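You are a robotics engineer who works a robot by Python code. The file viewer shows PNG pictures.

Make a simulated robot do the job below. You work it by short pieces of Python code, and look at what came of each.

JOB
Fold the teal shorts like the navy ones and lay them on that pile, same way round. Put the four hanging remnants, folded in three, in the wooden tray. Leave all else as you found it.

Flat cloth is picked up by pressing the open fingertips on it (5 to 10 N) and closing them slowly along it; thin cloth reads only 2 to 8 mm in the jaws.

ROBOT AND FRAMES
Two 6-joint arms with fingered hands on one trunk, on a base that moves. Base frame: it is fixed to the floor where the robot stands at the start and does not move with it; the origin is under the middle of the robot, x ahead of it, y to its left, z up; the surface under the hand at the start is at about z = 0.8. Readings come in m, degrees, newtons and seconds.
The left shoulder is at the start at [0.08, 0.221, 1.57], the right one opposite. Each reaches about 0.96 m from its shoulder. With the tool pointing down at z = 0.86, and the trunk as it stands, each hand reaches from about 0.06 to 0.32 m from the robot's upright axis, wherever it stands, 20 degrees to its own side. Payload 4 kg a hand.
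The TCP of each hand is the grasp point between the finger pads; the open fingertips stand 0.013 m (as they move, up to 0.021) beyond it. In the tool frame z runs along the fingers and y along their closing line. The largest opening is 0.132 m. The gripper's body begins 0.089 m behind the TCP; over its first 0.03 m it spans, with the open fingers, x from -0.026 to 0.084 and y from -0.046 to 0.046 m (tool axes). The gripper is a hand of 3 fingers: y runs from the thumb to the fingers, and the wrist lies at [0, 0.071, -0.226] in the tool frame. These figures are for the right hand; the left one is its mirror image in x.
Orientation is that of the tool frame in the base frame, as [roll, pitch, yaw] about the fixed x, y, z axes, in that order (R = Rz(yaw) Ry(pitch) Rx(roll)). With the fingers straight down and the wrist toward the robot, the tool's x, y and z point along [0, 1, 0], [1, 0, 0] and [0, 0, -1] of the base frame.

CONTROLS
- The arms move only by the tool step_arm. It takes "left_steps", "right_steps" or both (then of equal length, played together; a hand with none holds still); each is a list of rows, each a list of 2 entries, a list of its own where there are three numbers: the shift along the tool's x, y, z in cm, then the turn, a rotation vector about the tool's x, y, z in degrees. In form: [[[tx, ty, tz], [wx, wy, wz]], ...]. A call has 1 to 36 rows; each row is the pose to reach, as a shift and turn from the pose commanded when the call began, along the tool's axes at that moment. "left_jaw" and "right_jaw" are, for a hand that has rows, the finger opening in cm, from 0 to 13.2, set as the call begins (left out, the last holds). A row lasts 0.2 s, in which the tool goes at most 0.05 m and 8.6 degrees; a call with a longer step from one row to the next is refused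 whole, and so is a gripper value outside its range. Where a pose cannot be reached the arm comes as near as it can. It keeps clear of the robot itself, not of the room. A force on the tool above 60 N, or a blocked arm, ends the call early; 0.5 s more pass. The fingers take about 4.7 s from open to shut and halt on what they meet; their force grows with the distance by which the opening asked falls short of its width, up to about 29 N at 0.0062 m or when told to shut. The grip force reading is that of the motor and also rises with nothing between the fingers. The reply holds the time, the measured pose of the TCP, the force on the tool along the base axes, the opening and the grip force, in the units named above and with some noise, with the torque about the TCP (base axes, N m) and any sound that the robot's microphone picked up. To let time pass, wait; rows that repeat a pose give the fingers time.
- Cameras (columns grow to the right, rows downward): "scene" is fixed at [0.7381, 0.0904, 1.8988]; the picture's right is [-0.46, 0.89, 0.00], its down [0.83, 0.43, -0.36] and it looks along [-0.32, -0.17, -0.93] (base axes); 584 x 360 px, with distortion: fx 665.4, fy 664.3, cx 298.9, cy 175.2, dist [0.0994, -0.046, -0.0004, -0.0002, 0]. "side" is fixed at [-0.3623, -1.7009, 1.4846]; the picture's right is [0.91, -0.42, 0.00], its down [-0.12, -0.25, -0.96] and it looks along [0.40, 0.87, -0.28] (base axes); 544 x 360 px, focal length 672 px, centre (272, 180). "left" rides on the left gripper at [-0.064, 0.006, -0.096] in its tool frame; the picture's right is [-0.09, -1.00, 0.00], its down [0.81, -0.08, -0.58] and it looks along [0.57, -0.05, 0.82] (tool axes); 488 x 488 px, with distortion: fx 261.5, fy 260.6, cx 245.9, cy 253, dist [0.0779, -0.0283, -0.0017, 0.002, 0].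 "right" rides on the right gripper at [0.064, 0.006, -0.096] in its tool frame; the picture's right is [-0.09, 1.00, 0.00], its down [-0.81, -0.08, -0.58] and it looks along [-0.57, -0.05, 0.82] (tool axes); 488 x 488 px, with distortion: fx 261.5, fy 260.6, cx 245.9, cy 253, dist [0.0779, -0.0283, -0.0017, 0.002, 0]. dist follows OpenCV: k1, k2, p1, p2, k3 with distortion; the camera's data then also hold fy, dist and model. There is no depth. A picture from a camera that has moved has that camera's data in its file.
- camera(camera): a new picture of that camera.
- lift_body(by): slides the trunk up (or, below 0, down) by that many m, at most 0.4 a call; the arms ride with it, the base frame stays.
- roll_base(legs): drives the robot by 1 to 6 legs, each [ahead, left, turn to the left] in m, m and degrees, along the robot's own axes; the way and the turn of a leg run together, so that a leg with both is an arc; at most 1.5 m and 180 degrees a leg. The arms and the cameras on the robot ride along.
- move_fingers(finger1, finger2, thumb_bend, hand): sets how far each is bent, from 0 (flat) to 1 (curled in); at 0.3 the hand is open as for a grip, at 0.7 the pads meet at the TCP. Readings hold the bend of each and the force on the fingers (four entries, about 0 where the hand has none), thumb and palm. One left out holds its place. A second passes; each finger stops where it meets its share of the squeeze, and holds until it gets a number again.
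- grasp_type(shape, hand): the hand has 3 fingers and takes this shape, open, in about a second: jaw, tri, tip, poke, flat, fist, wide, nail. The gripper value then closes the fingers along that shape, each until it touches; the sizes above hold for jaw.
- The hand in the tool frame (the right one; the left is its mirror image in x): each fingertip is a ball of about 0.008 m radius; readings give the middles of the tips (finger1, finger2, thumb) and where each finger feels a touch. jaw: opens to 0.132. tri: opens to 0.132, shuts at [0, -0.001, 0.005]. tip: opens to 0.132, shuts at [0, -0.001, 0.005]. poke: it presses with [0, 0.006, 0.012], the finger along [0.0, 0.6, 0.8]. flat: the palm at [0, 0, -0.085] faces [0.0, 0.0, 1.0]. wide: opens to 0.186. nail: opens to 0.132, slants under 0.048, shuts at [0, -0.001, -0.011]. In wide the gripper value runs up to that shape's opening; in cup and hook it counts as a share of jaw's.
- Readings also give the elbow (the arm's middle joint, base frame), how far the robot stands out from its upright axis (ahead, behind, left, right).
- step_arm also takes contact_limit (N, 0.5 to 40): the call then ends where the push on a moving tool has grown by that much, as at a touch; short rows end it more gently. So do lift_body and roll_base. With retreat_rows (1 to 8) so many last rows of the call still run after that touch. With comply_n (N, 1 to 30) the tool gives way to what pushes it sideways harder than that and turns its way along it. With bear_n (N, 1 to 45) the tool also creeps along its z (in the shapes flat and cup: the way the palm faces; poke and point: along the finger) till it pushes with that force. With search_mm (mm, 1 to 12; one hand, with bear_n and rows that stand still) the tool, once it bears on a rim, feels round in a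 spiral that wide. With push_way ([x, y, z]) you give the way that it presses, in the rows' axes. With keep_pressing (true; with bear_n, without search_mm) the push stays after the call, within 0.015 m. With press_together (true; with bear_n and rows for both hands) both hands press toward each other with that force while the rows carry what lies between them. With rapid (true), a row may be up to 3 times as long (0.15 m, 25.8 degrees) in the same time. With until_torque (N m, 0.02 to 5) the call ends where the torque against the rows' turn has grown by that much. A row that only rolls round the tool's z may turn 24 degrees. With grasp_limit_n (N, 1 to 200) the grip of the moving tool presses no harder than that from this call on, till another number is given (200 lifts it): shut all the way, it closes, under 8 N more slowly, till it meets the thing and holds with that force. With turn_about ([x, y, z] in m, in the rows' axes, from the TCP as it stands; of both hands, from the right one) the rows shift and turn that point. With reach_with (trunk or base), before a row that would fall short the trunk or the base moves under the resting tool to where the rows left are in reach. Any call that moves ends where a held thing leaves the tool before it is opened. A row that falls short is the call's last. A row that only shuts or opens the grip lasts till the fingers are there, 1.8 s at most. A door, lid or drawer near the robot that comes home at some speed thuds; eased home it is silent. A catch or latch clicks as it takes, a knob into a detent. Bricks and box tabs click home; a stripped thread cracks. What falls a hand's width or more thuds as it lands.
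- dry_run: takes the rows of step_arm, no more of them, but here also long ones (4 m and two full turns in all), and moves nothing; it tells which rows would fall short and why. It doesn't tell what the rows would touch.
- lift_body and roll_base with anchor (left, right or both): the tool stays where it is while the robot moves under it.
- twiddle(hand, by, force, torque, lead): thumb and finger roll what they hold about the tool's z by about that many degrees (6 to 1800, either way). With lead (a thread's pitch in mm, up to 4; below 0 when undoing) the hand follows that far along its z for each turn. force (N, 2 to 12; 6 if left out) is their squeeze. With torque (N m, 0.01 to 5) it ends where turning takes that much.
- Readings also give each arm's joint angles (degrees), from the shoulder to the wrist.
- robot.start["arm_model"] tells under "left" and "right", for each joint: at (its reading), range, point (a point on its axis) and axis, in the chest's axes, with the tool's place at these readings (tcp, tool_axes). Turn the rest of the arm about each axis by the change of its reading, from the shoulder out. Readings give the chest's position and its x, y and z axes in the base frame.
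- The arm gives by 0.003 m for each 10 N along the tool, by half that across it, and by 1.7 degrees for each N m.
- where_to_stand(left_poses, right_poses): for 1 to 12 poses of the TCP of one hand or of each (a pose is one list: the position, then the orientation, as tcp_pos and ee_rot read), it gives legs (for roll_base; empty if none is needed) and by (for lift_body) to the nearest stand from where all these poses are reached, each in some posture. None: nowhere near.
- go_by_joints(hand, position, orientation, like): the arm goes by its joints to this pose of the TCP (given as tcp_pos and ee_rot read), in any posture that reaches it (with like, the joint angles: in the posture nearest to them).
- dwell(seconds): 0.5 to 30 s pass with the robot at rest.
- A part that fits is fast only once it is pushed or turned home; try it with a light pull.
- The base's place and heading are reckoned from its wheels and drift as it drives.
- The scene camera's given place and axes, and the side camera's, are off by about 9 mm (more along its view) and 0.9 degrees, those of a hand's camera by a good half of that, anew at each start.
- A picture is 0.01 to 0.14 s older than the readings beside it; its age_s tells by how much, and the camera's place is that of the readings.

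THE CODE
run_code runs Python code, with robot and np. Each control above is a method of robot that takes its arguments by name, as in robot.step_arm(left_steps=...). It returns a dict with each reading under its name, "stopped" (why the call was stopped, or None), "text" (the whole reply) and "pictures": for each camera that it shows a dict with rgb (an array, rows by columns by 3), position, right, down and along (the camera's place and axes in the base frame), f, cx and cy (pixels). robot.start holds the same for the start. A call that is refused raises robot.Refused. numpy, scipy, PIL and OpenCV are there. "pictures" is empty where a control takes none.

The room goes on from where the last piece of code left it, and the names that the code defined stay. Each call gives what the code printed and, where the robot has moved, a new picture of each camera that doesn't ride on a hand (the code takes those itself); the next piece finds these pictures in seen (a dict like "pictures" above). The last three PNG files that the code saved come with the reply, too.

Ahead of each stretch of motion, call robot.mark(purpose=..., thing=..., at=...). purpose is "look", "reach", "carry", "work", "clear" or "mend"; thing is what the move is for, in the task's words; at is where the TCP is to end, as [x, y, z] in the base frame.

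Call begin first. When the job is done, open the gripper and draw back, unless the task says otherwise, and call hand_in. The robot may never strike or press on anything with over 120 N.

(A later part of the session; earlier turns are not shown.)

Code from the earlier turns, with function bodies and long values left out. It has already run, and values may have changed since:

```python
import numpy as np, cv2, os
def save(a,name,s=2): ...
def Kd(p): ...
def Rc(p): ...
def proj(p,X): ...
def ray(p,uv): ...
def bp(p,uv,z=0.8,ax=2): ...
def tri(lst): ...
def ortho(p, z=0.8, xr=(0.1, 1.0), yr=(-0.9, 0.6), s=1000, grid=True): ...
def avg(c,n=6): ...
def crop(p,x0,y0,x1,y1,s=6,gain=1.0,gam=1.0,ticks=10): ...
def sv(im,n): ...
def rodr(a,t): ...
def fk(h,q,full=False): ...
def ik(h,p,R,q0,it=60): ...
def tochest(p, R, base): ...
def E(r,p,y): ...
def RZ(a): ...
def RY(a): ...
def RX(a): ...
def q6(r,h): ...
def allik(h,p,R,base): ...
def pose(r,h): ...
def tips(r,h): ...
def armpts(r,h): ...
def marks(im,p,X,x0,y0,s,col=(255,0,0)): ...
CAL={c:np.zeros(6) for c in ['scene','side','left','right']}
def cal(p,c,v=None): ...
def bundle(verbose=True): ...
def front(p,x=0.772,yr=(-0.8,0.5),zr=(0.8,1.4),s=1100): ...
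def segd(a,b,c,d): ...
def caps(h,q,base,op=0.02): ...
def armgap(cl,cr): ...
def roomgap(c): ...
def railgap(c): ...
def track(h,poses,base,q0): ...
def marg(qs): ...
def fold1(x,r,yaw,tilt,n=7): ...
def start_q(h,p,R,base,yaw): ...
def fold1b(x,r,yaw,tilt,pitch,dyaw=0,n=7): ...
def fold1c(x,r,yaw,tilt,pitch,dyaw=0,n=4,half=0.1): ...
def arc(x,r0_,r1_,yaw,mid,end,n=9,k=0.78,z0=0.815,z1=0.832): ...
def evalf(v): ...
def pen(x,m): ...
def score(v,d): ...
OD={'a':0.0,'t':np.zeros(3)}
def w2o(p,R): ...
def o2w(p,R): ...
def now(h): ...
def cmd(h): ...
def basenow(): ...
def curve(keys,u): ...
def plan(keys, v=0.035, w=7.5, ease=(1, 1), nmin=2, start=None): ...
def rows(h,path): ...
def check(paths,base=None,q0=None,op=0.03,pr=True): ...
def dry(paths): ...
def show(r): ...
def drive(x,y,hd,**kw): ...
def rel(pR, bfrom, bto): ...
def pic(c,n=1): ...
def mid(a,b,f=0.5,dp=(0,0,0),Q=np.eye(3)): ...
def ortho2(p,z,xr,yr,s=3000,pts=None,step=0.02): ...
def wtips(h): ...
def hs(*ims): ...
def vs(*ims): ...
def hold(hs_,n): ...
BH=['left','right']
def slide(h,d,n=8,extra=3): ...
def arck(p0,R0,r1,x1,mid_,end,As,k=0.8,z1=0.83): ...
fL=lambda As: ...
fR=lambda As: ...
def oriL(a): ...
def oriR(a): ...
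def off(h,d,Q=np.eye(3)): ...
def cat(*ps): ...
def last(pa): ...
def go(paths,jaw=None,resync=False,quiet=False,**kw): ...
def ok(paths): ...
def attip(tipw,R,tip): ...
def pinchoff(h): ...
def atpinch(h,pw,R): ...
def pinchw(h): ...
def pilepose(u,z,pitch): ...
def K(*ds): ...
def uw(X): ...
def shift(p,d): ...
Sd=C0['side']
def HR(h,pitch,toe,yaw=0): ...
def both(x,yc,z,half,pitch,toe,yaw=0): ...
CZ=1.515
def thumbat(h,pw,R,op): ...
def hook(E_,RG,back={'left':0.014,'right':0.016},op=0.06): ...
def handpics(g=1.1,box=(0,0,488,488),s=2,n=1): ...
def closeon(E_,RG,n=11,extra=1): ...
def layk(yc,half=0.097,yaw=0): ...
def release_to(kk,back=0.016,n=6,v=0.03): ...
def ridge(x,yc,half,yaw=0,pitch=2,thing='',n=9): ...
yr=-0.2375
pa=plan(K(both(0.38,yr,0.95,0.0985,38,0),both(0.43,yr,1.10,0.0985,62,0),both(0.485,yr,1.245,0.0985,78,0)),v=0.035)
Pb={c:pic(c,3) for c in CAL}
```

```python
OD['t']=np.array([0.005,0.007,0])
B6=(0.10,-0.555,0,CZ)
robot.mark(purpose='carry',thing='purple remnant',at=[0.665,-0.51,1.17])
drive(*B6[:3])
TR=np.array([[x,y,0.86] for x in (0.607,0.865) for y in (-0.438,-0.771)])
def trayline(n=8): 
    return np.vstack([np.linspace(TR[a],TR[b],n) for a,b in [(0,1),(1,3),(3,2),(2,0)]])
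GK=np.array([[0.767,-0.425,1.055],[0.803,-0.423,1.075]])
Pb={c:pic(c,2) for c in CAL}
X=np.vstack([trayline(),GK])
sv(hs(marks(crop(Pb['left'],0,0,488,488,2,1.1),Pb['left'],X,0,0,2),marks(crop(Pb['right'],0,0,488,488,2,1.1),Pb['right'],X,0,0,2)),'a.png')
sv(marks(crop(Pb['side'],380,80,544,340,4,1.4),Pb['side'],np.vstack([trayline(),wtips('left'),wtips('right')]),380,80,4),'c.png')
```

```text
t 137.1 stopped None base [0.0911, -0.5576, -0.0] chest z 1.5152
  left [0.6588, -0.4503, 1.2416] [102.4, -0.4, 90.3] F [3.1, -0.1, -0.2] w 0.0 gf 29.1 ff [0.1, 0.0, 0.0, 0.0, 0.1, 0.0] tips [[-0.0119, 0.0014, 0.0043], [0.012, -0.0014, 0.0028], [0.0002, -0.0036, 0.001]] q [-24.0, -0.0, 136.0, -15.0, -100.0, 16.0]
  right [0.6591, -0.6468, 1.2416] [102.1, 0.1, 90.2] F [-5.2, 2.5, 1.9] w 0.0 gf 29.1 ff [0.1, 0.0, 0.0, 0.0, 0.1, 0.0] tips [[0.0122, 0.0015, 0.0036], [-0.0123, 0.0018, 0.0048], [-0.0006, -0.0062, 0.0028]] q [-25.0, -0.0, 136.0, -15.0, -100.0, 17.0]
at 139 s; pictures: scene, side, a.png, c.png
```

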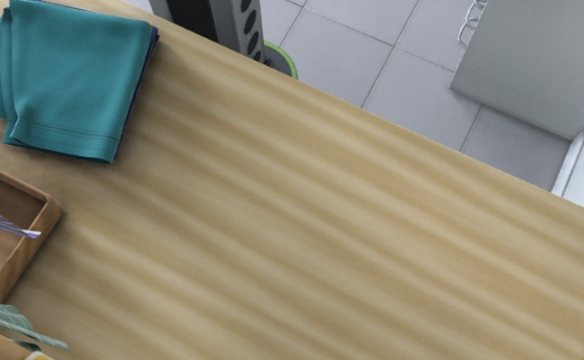

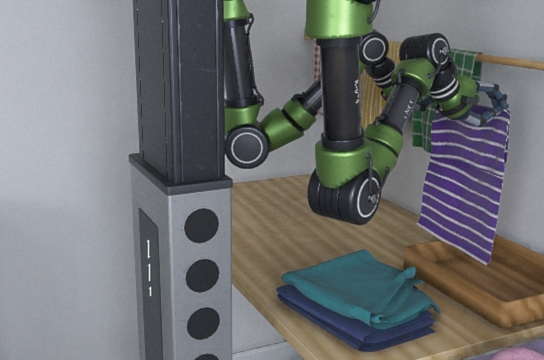

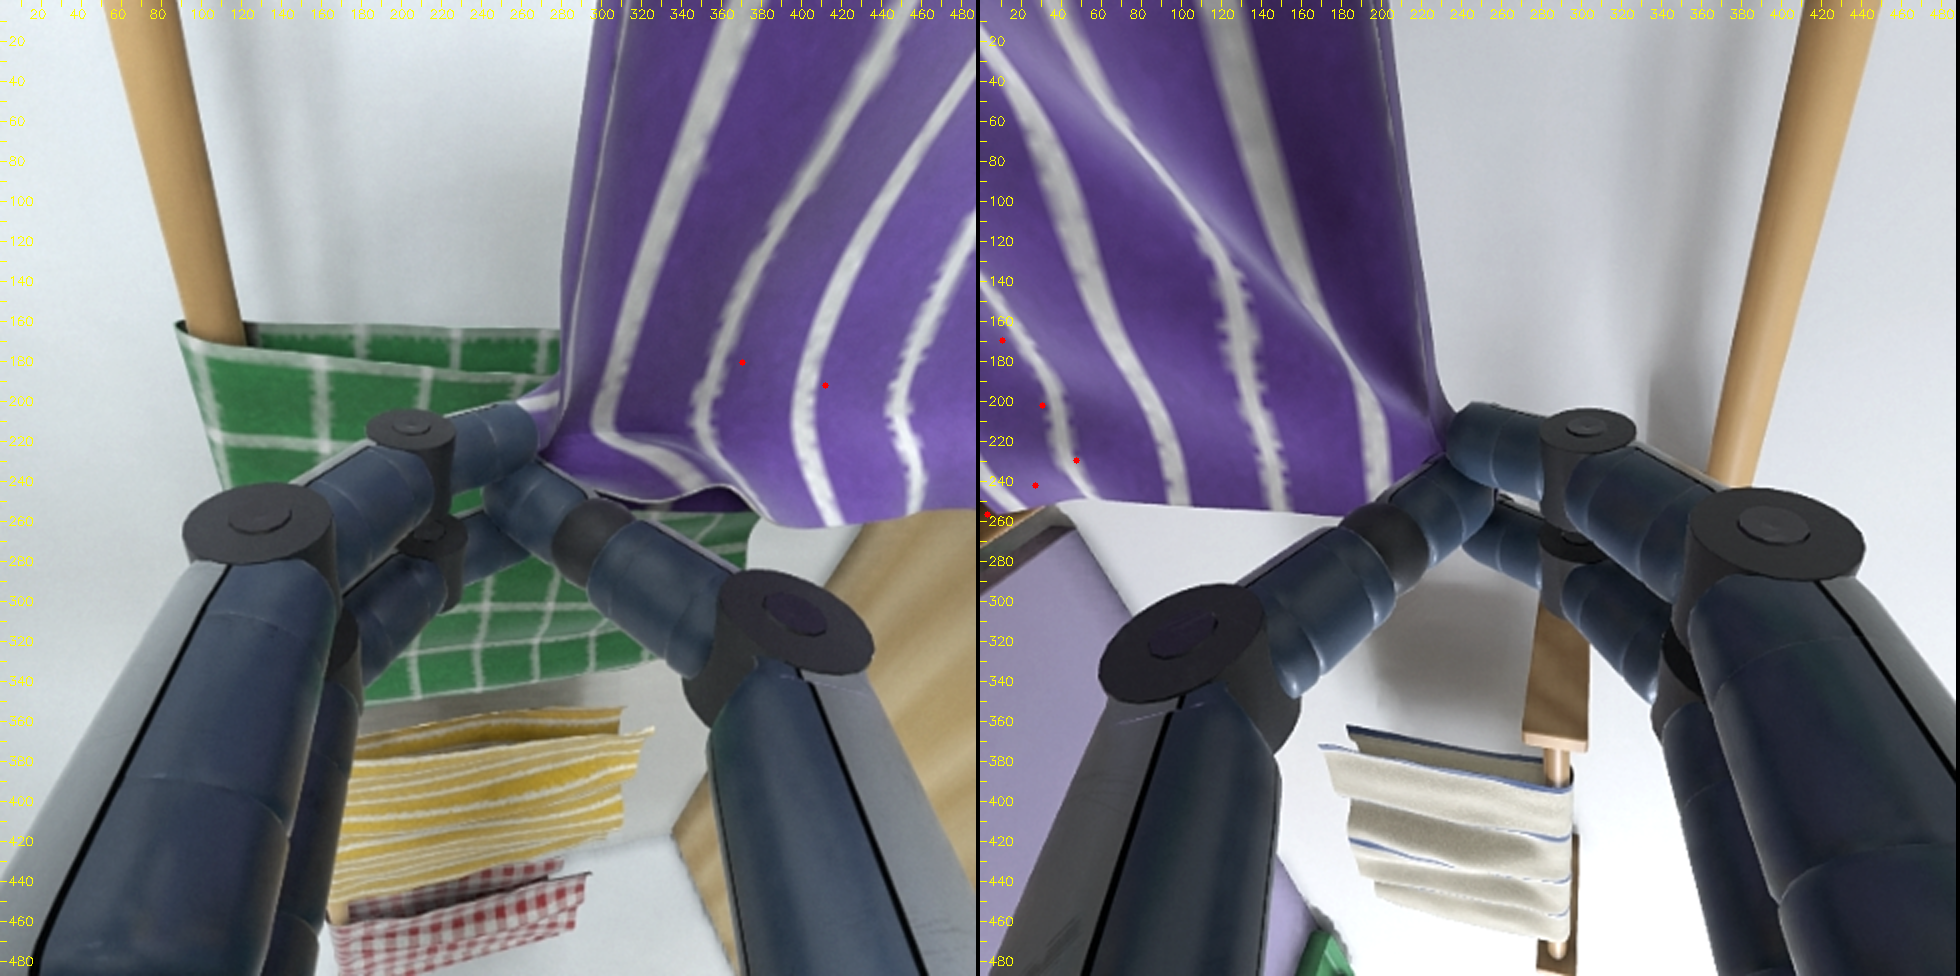

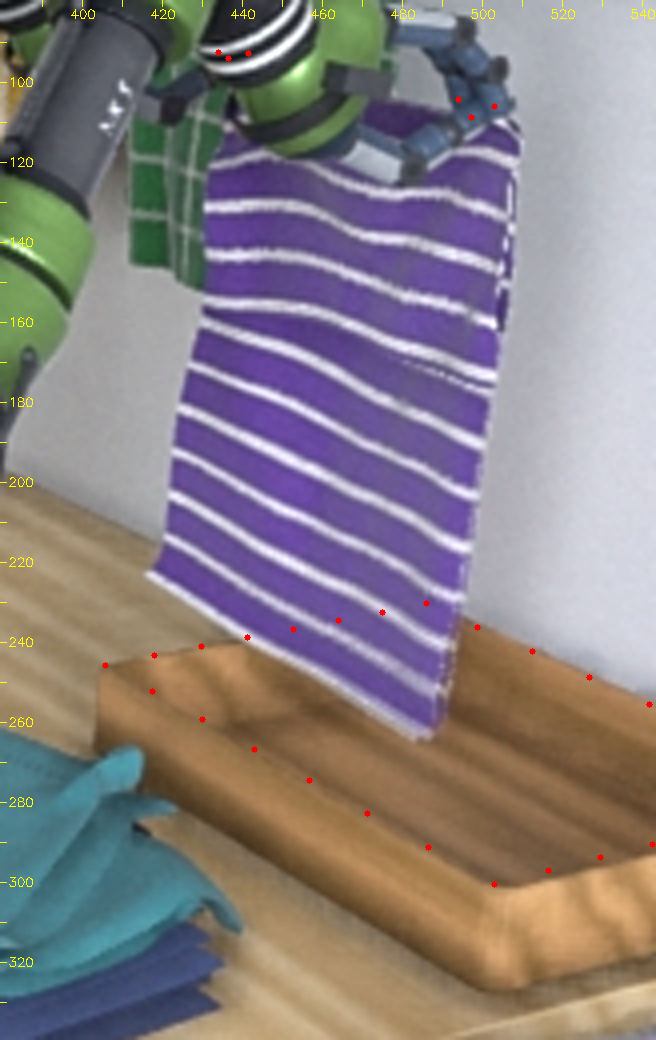

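```python
P6=dict(Pb)
print('green top corner',tri([(P6['left'],(88,161)),(Sd,(479,51))]),bp(Sd,[(479,51)],0.79,0).round(3))
print('table corner px',proj(P6['left'],[[0.875,0.447,0.8]]))
print('yellow -y',tri([(P6['left'],(326,364)),(Sd,(393,137))]),'back',tri([(P6['left'],(310,353)),(Sd,(399.5,131))]))
print('red -y',tri([(P6['left'],(295,436)),(Sd,(341.5,121))]),'back',tri([(P6['left'],(281,427)),(Sd,(348,114))]))
Pb={c:pic(c,2) for c in ['scene','side']}
sv(hs(crop(Pb['scene'],0,170,90,300,7,1.4),crop(Pb['side'],390,190,520,290,7,1.4)),'a.png')
YT=-0.604
def stroke1(zf,half,x0=0.655,x1=0.833,Lf=0.35):
    return K(both(x0+0.012,YT,zf+Lf+0.035,half,73,0),both(x0+0.016,YT,zf+Lf-0.003,half,69,0),both(x0+0.095,YT,zf+Lf-0.088,half,60,0),both(x1+0.002,YT,zf+Lf-(x1-x0)+0.008,half,54,0))
def stroke2(zf,half,x0=0.655,x1=0.833,Lf=0.35,xf=0.694):
    z1=zf+Lf-(x1-x0)+0.008
    return K(both(x1-0.02,YT,z1-0.027,half,50,0),both((x1+xf)/2,YT,(z1+zf+0.043)/2,half,43,0),both(xf,YT,zf+0.043,half,35,0))
pa=plan(stroke1(0.81,0.098),v=0.022); Q=check(pa)
pb=plan(stroke2(0.81,0.098),v=0.02,start=last(pa)); check(pb,None,{h:Q[h][-1] for h in BH})
print(ok(cat(pa,pb)))
```

```text
green top corner (array([ 0.78000675, -0.44476742,  1.33362137]), [0.0012, 0.0012]) [[ 0.79  -0.435  1.331]]
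table corner px [[338.0235981 423.6099177]]
yellow -y (array([ 0.76725493, -0.13570119,  1.06101903]), [0.0006, 0.0006]) back (array([ 0.79324114, -0.12945518,  1.07529151]), [0.0008, 0.0008])
red -y (array([0.77584345, 0.16394589, 1.05132313]), [0.0017, 0.0017]) back (array([0.79886144, 0.16394477, 1.07486712]), [0.0004, 0.0004])
left n 18 err 0.0002 margin 12 |q5|min 80 elbow min 66 max dq 6 end [-19.0, 27.0, 66.0, -4.0, -80.0, 19.0]
right n 18 err 0.0001 margin 11 |q5|min 82 elbow min 73 max dq 6 end [-8.0, 22.0, 73.0, -2.0, -82.0, 8.0]
armgap 0.014 room 0.090 rail -0.033
left n 12 err 0.0002 margin 29 |q5|min 80 elbow min 64 max dq 1 end [-22.0, 17.0, 64.0, 2.0, -86.0, 21.0]
right n 12 err 0.0002 margin 27 |q5|min 82 elbow min 71 max dq 1 end [-9.0, 12.0, 71.0, 1.0, -88.0, 9.0]
armgap 0.014 room 0.092 rail -0.031
True
at 139 s; pictures: scene, side, a.png
```

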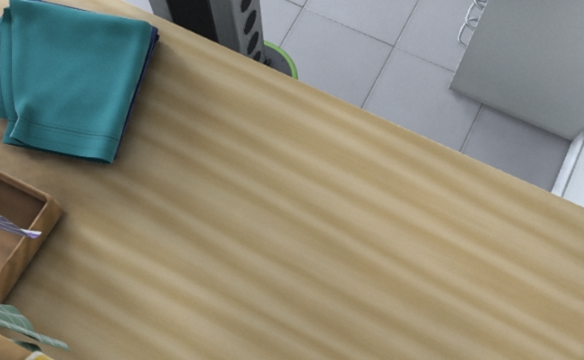

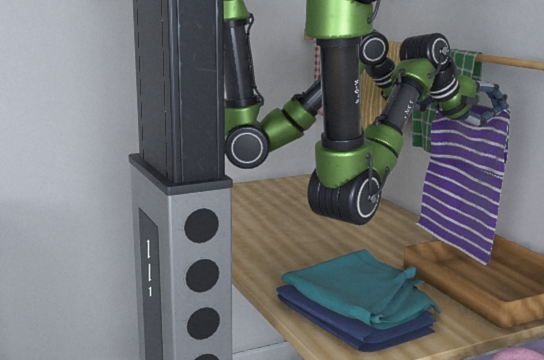

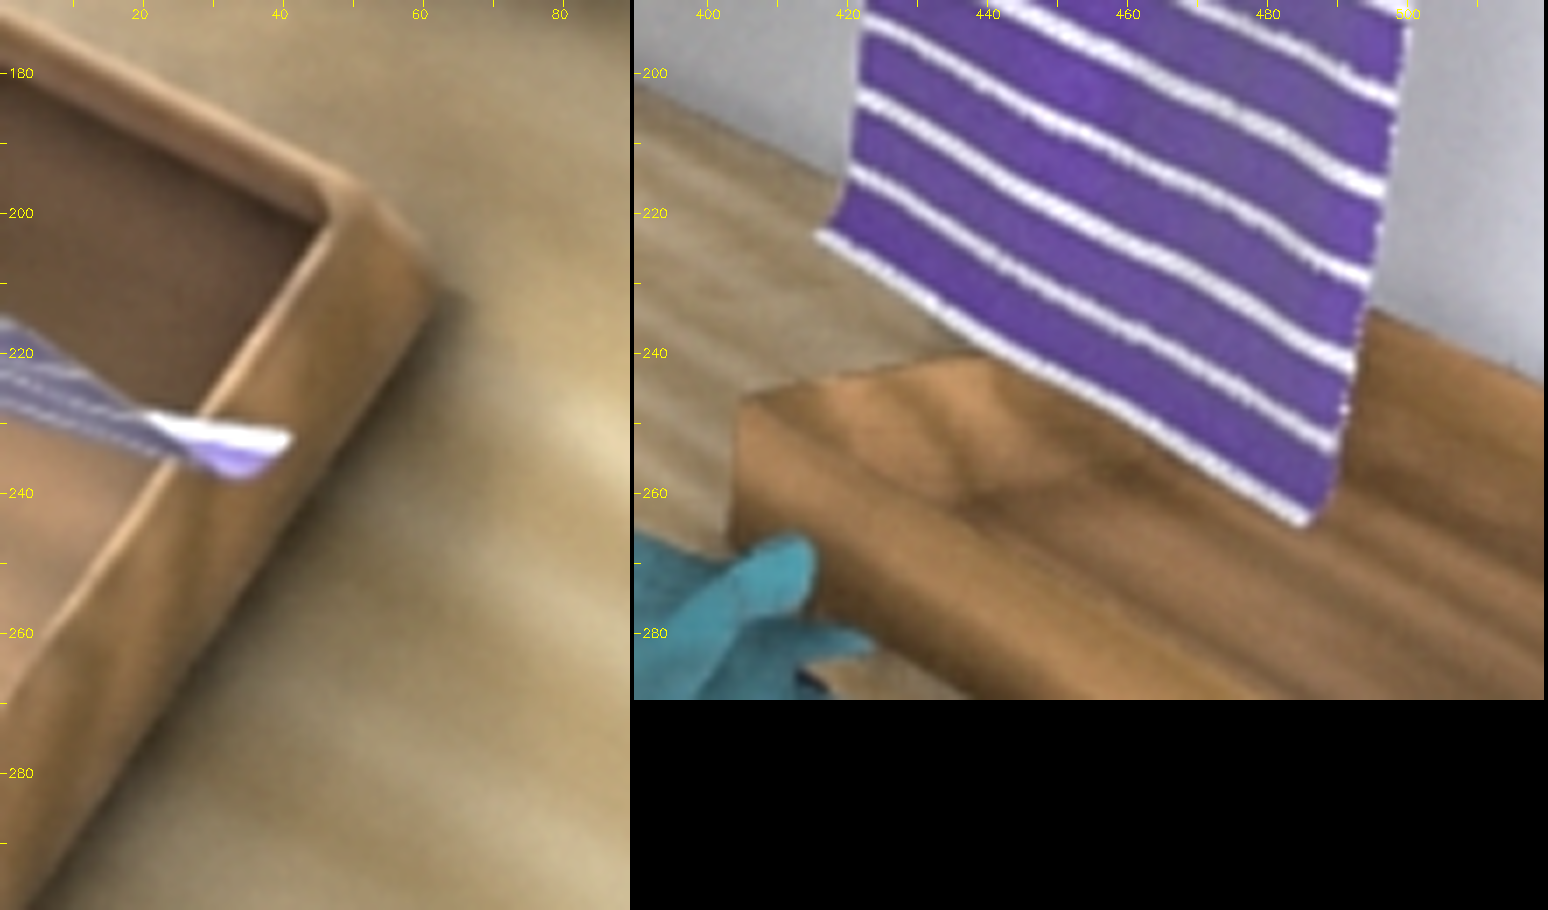

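```python
print(tri([(Pb['scene'],(41,232)),(Pb['side'],(415.5,223))]))
YT=-0.611
pa=plan(stroke1(0.81,0.098),v=0.022)
robot.mark(purpose='work',thing='purple remnant',at=pa['left'][-1][0].tolist())
go(pa)
Pb=handpics(1.2)
sv(hs(crop(Pb['scene'],0,160,90,310,6,1.5),crop(Pb['side'],390,160,544,330,6,1.5)),'c.png')
```

```text
(array([ 0.66189538, -0.39905736,  0.89906763]), [0.0004, 0.0004])
t 143.9 stopped None base [0.091, -0.5576, -0.0] chest z 1.5152
  left [0.8334, -0.5122, 0.9911] [125.6, 0.1, 90.1] F [3.3, -0.2, 0.5] w 0.0 gf 29.3 ff [0.0, 0.0, 0.1, 0.1, 0.0, 0.1] tips [[-0.0116, 0.0021, 0.0044], [0.012, -0.0014, 0.0028], [-0.0004, -0.0031, 0.0013]] q [-20.0, 26.0, 68.0, -5.0, -80.0, 20.0]
  right [0.8338, -0.7082, 0.9917] [126.0, 0.0, 90.1] F [-3.4, 1.1, 1.7] w 0.0 gf 28.6 ff [0.1, 0.0, 0.0, 0.1, 0.0, 0.0] tips [[0.0122, 0.0015, 0.0036], [-0.0123, 0.0018, 0.0048], [0.0005, -0.0044, 0.0036]] q [-7.0, 22.0, 75.0, -2.0, -83.0, 7.0]
   ["left joints allow a turn about the tool's z of: [200.0, -130.0]", "right joints allow a turn about the tool's z of: [150.0, -180.0]"]
at 144 s; pictures: scene, side, a.png, c.png
```

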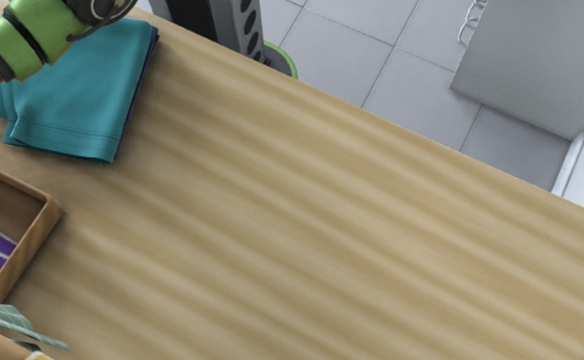

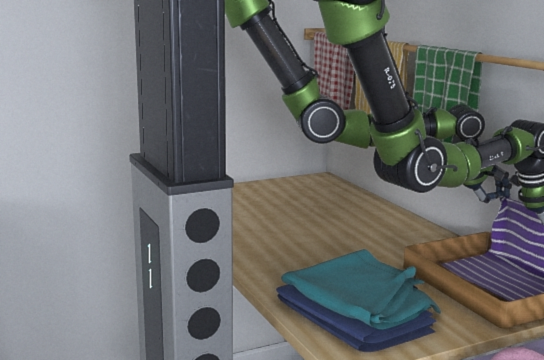

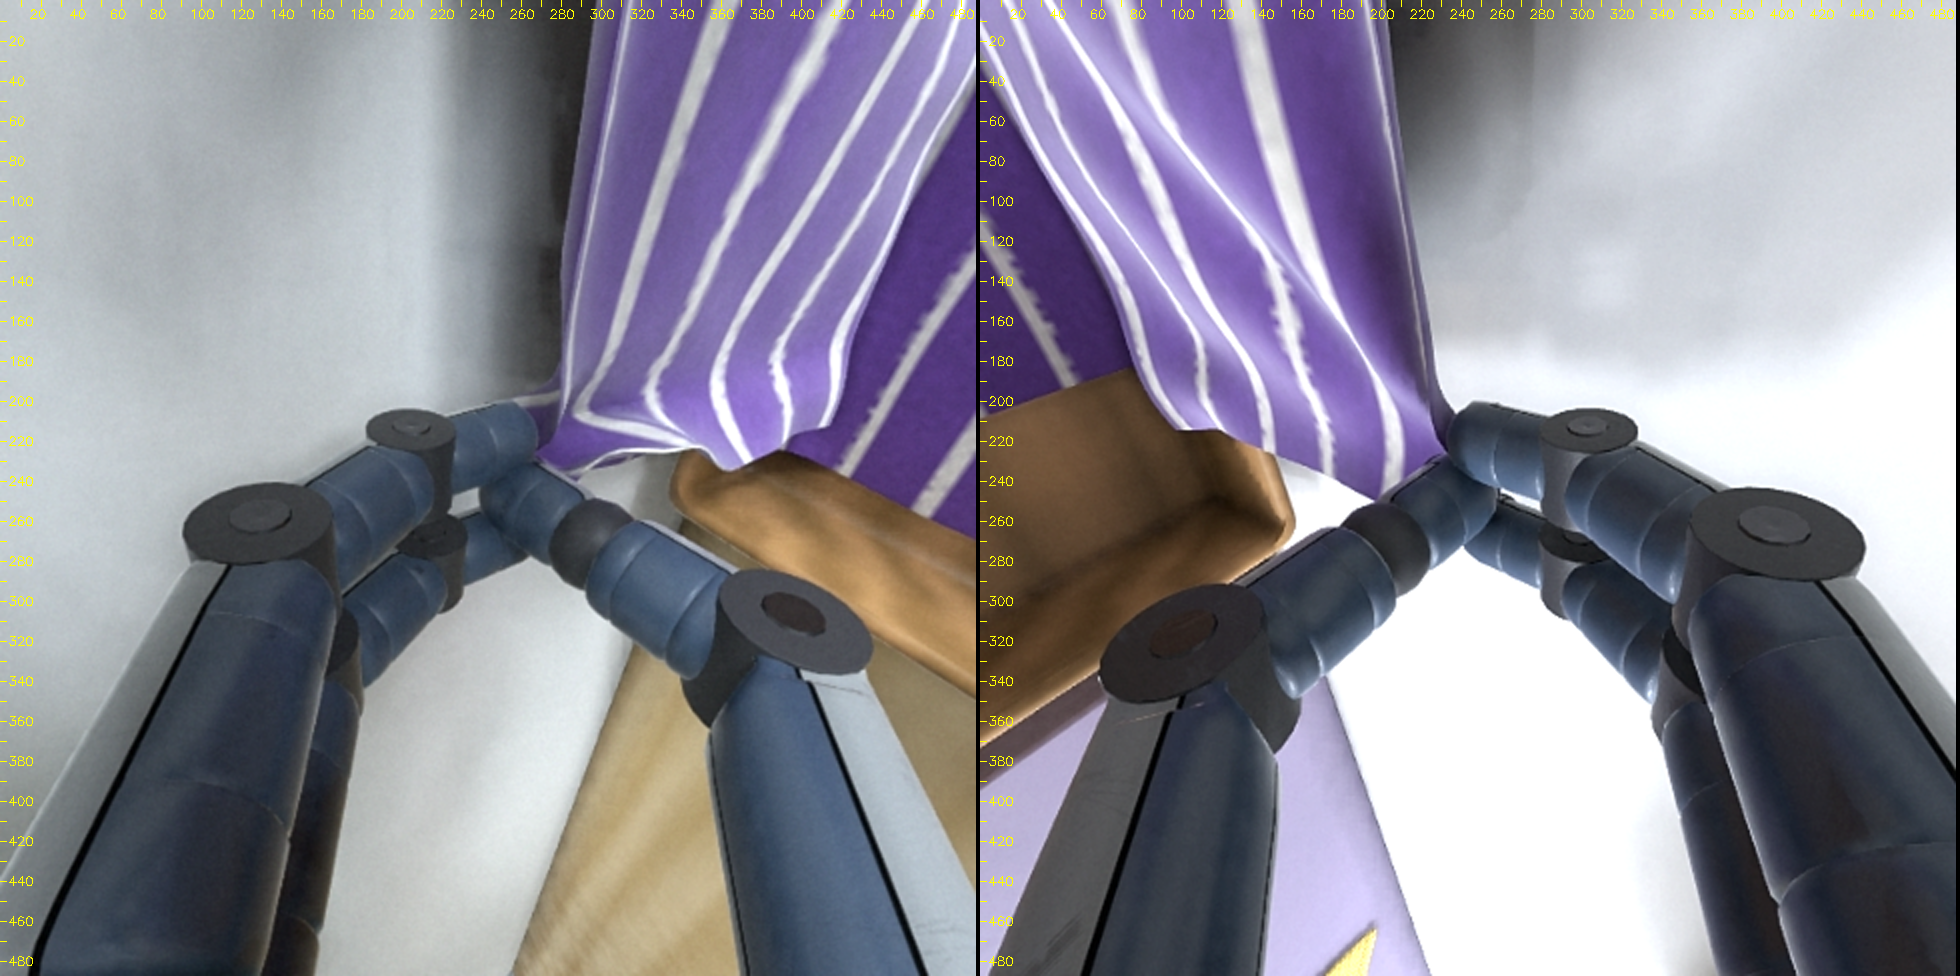

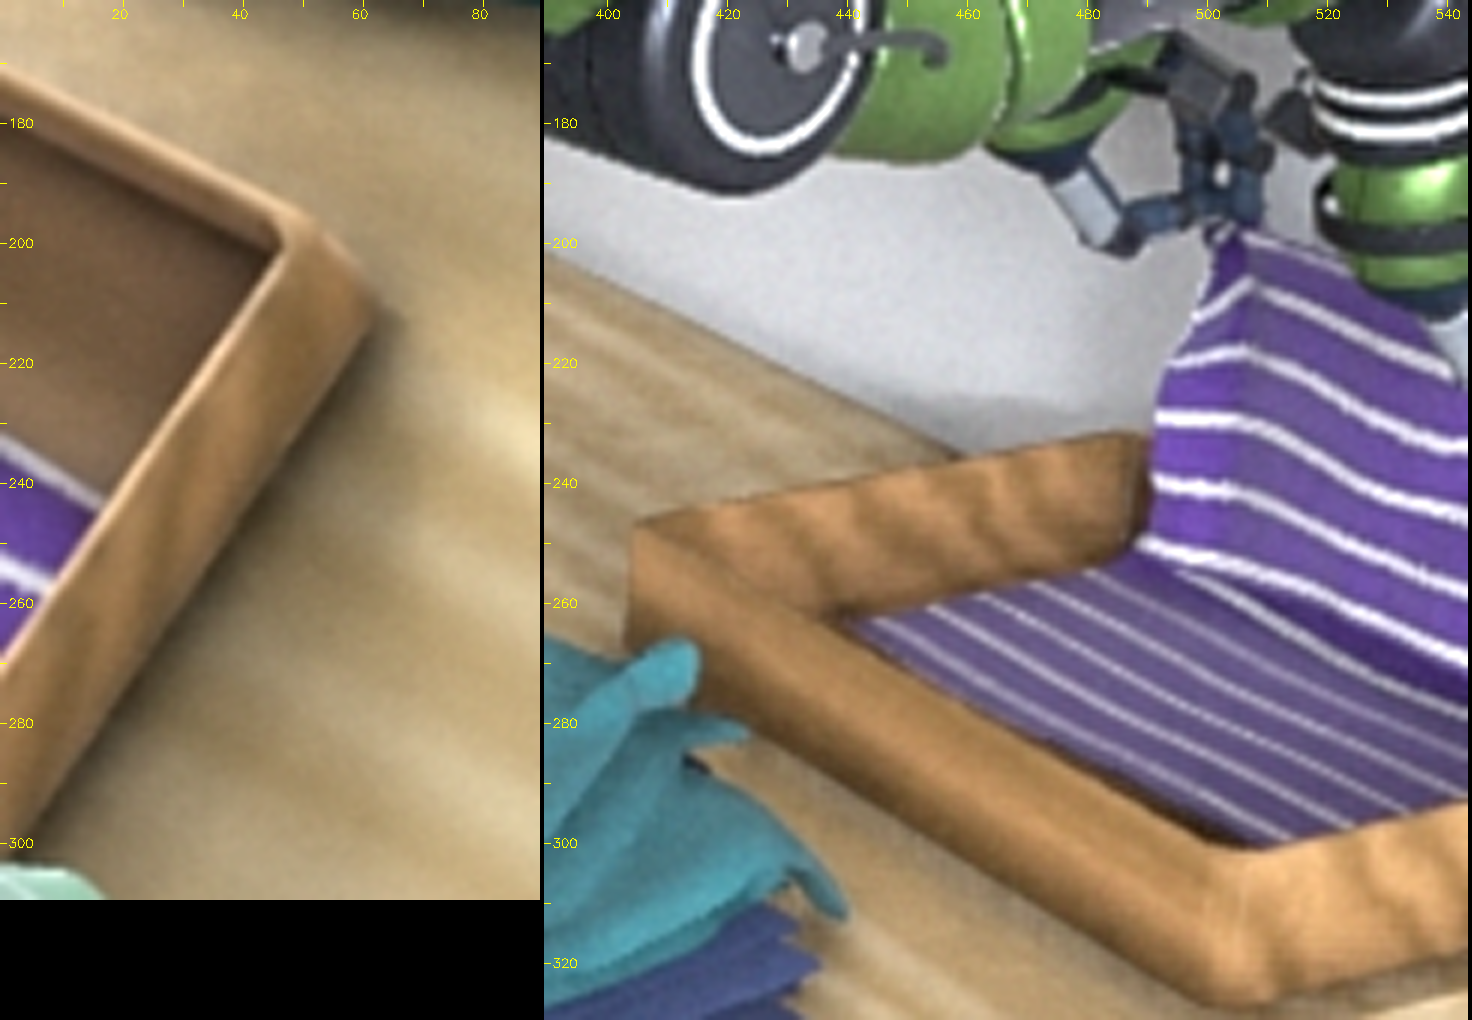

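```python
Q=handpics()
print(now('left'),now('right'),basenow())
```

```text
(array([ 0.8334, -0.5122,  0.9911]), array([[-1.74532571e-03,  5.82119607e-01,  8.13101296e-01],
       [ 9.99996954e-01,  2.43512139e-03,  4.03133638e-04],
       [-1.74532837e-03,  8.13099523e-01, -5.82122084e-01]])) (array([ 0.8338, -0.7082,  0.9917]), array([[-0.00174533,  0.58778436,  0.80901576],
       [ 0.99999848,  0.00102588,  0.001412  ],
       [ 0.        ,  0.80901699, -0.58778525]])) (np.float64(0.096), np.float64(-0.5506), 0.0, 1.5152)
at 144 s; pictures: a.png
```

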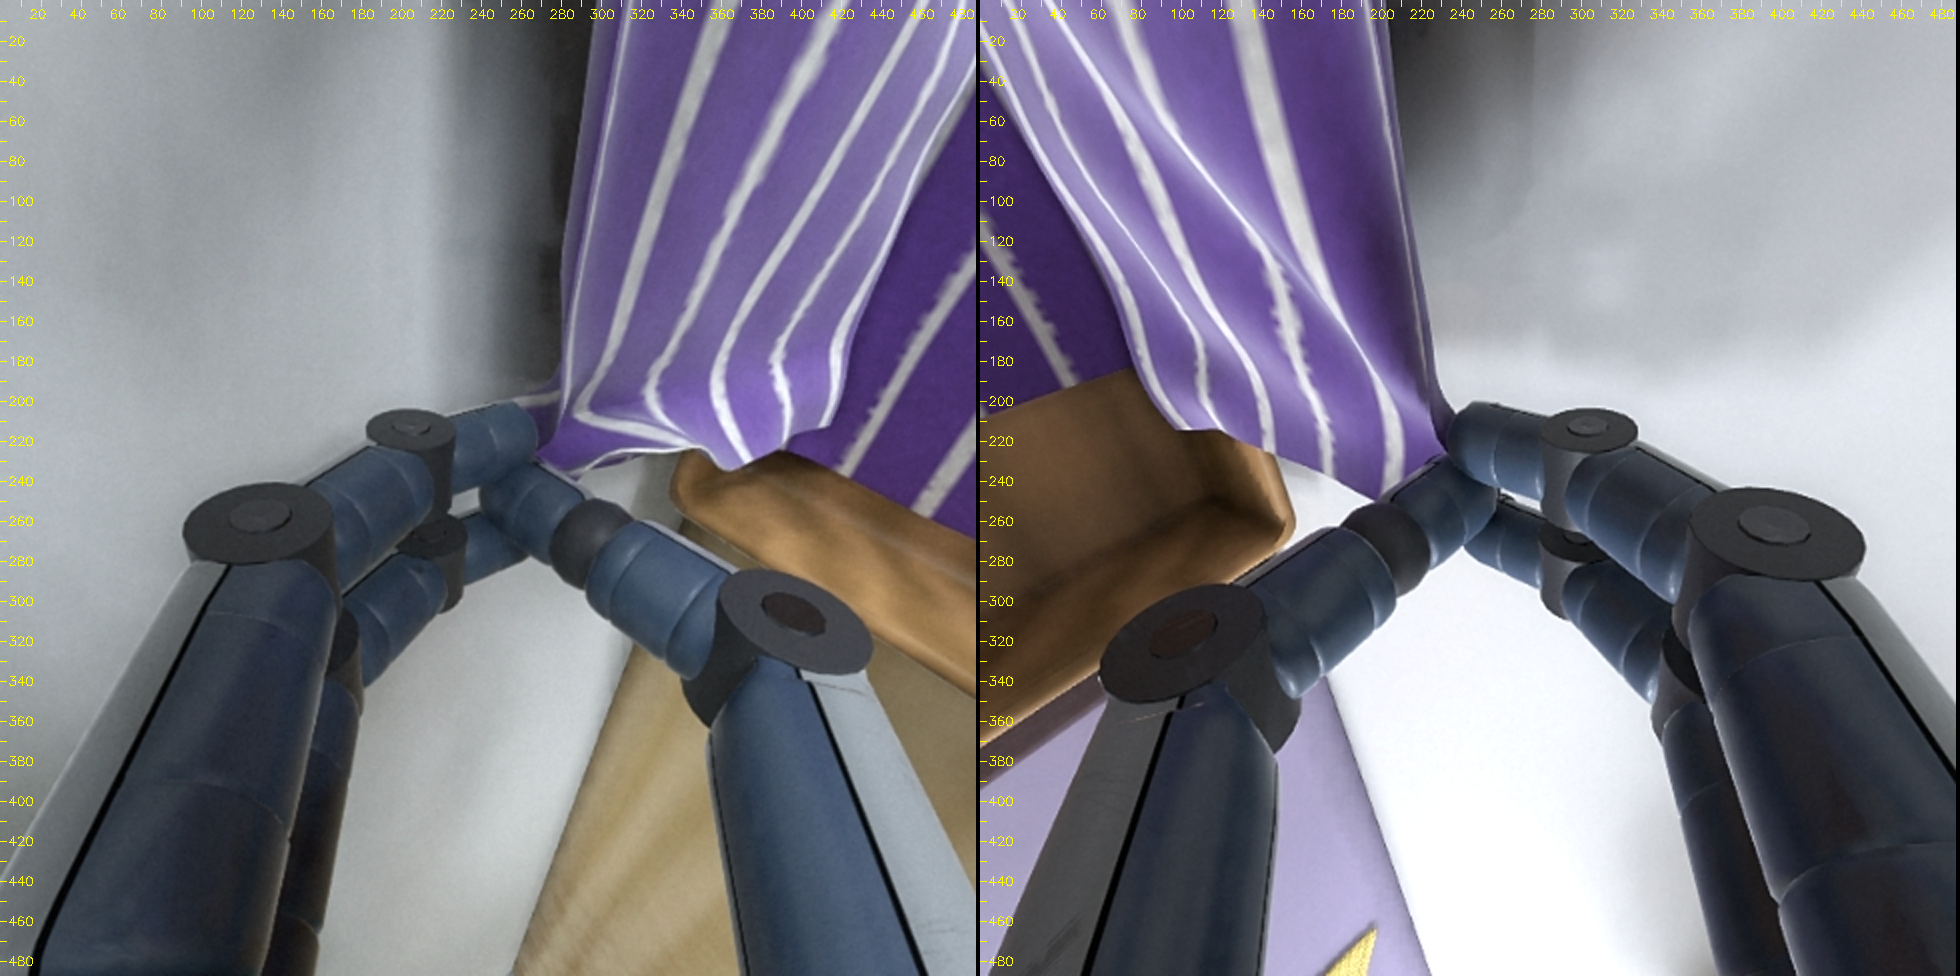

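```python
sv(hs(crop(Q['scene'],0,40,200,320,4,1.2),crop(Q['side'],380,130,544,320,6,1.2)),'b.png')
sv(hs(crop(Q['scene'],0,0,584,360,2,1.1)),'c.png')
print(TR)
```

```text
[[ 0.607 -0.438  0.86 ]
 [ 0.607 -0.771  0.86 ]
 [ 0.865 -0.438  0.86 ]
 [ 0.865 -0.771  0.86 ]]
at 144 s; pictures: b.png, c.png
```

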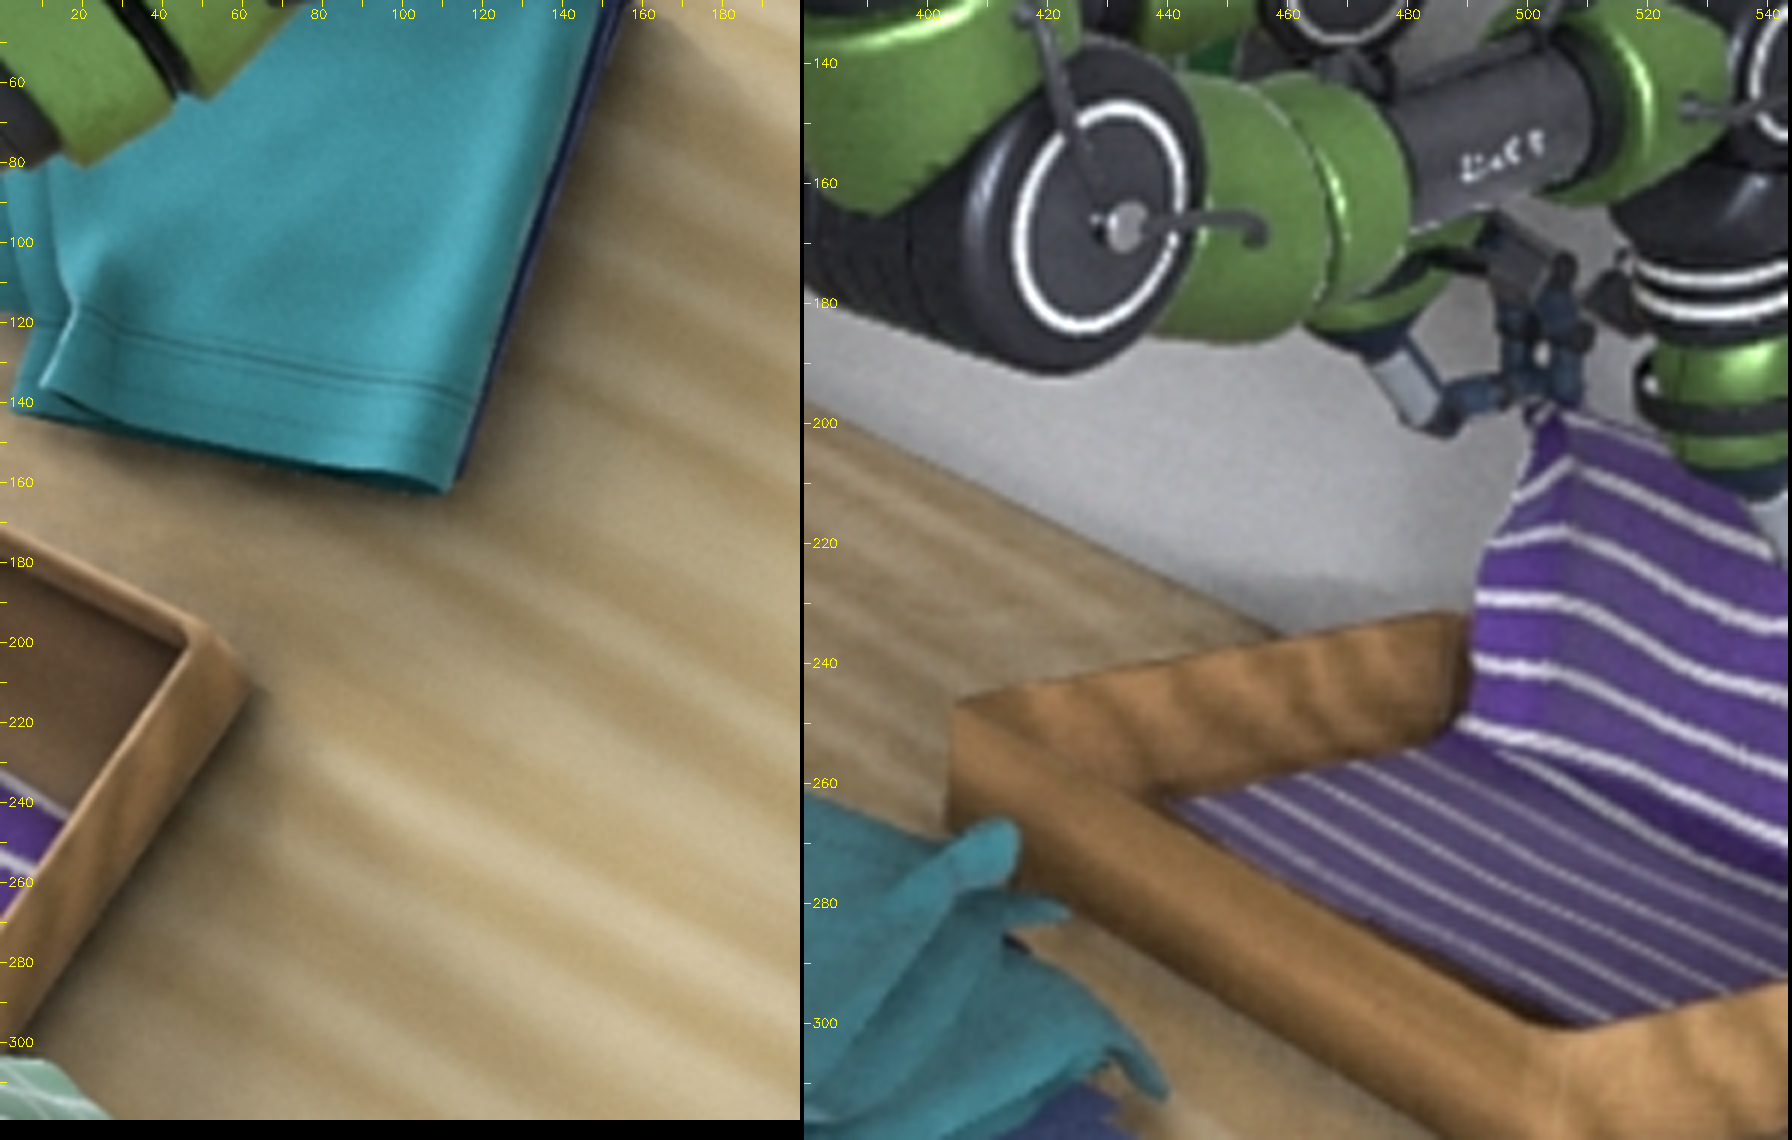

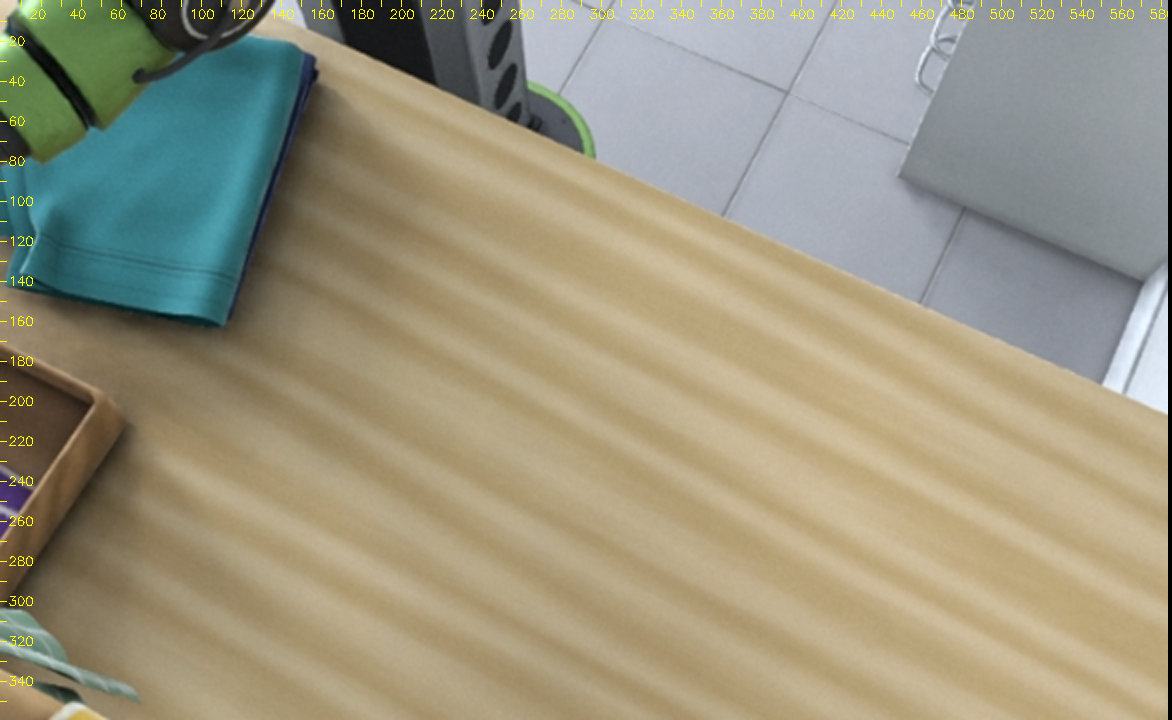

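```python
for z in [0.805,0.81,0.815]:
    print(z,'scene',bp(Q['scene'],[(0,231.5),(17,243),(0,251),(9,257)],z).round(3).tolist())
    print(z,'side',bp(Q['side'],[(440,263),(452,260.5),(462,258),(470,256),(479,254),(488,252),(505,300),(513,300.5),(525,297)],z).round(3).tolist())
print('rim scene',bp(Q['scene'],[(0,173),(47,197),(0,270)],0.86).round(3).tolist())
print('rim side',bp(Q['side'],[(405,247),(490,231),(505,301),(543,293)],0.86).round(3).tolist())
print('Lcam',bp(Q['left'],[(391,224),(488,270),(420,238),(458,256)],0.808).round(3).tolist())
print('Rcam',bp(Q['right'],[(0,207),(73,183),(45,193)],0.808).round(3).tolist())
print('Rcam floor corner',bp(Q['right'],[(115,243),(0,305)],0.808).round(3).tolist(),'rim',bp(Q['right'],[(156,262),(0,360)],0.86).round(3).tolist())
print('Lcam rim',bp(Q['left'],[(336,245),(488,345)],0.86).round(3).tolist())
sv(hs(ortho2(Q['left'],0.808,(0.56,0.92),(-0.82,-0.40),2000),ortho2(Q['right'],0.808,(0.56,0.92),(-0.82,-0.40),2000)),'a.png')
sv(hs(ortho2(Q['side'],0.808,(0.56,0.92),(-0.82,-0.40),2000),ortho2(Q['scene'],0.808,(0.56,0.92),(-0.82,-0.40),2000)),'b.png')
```

```text
0.805 scene [[0.684, -0.505, 0.805], [0.688, -0.469, 0.805], [0.711, -0.485, 0.805], [0.713, -0.466, 0.805]]
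0.805 side [[0.701, -0.459, 0.805], [0.739, -0.459, 0.805], [0.773, -0.457, 0.805], [0.801, -0.456, 0.805], [0.832, -0.455, 0.805], [0.863, -0.454, 0.805], [0.699, -0.688, 0.805], [0.713, -0.698, 0.805], [0.751, -0.696, 0.805]]
0.81 scene [[0.684, -0.503, 0.81], [0.688, -0.466, 0.81], [0.711, -0.483, 0.81], [0.713, -0.464, 0.81]]
0.81 side [[0.693, -0.468, 0.81], [0.731, -0.469, 0.81], [0.765, -0.467, 0.81], [0.793, -0.465, 0.81], [0.823, -0.464, 0.81], [0.854, -0.464, 0.81], [0.691, -0.696, 0.81], [0.705, -0.705, 0.81], [0.743, -0.704, 0.81]]
0.815 scene [[0.684, -0.5, 0.815], [0.688, -0.464, 0.815], [0.711, -0.48, 0.815], [0.713, -0.461, 0.815]]
0.815 side [[0.685, -0.478, 0.815], [0.723, -0.478, 0.815], [0.757, -0.476, 0.815], [0.784, -0.474, 0.815], [0.814, -0.473, 0.815], [0.845, -0.473, 0.815], [0.683, -0.703, 0.815], [0.697, -0.713, 0.815], [0.734, -0.711, 0.815]]
rim scene [[0.605, -0.535, 0.86], [0.605, -0.444, 0.86], [0.737, -0.438, 0.86]]
rim side [[0.6, -0.443, 0.86], [0.871, -0.446, 0.86], [0.609, -0.774, 0.86], [0.71, -0.78, 0.86]]
Lcam [[0.852, -0.468, 0.808], [0.777, -0.466, 0.808], [0.826, -0.467, 0.808], [0.796, -0.466, 0.808]]
Rcam [[0.797, -0.712, 0.808], [0.845, -0.712, 0.808], [0.825, -0.713, 0.808]]
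Rcam floor corner [[0.856, -0.775, 0.808], [0.763, -0.777, 0.808]] rim [[0.861, -0.783, 0.86], [0.746, -0.781, 0.86]]
Lcam rim [[0.867, -0.451, 0.86], [0.75, -0.446, 0.86]]
at 144 s; pictures: a.png, b.png
```

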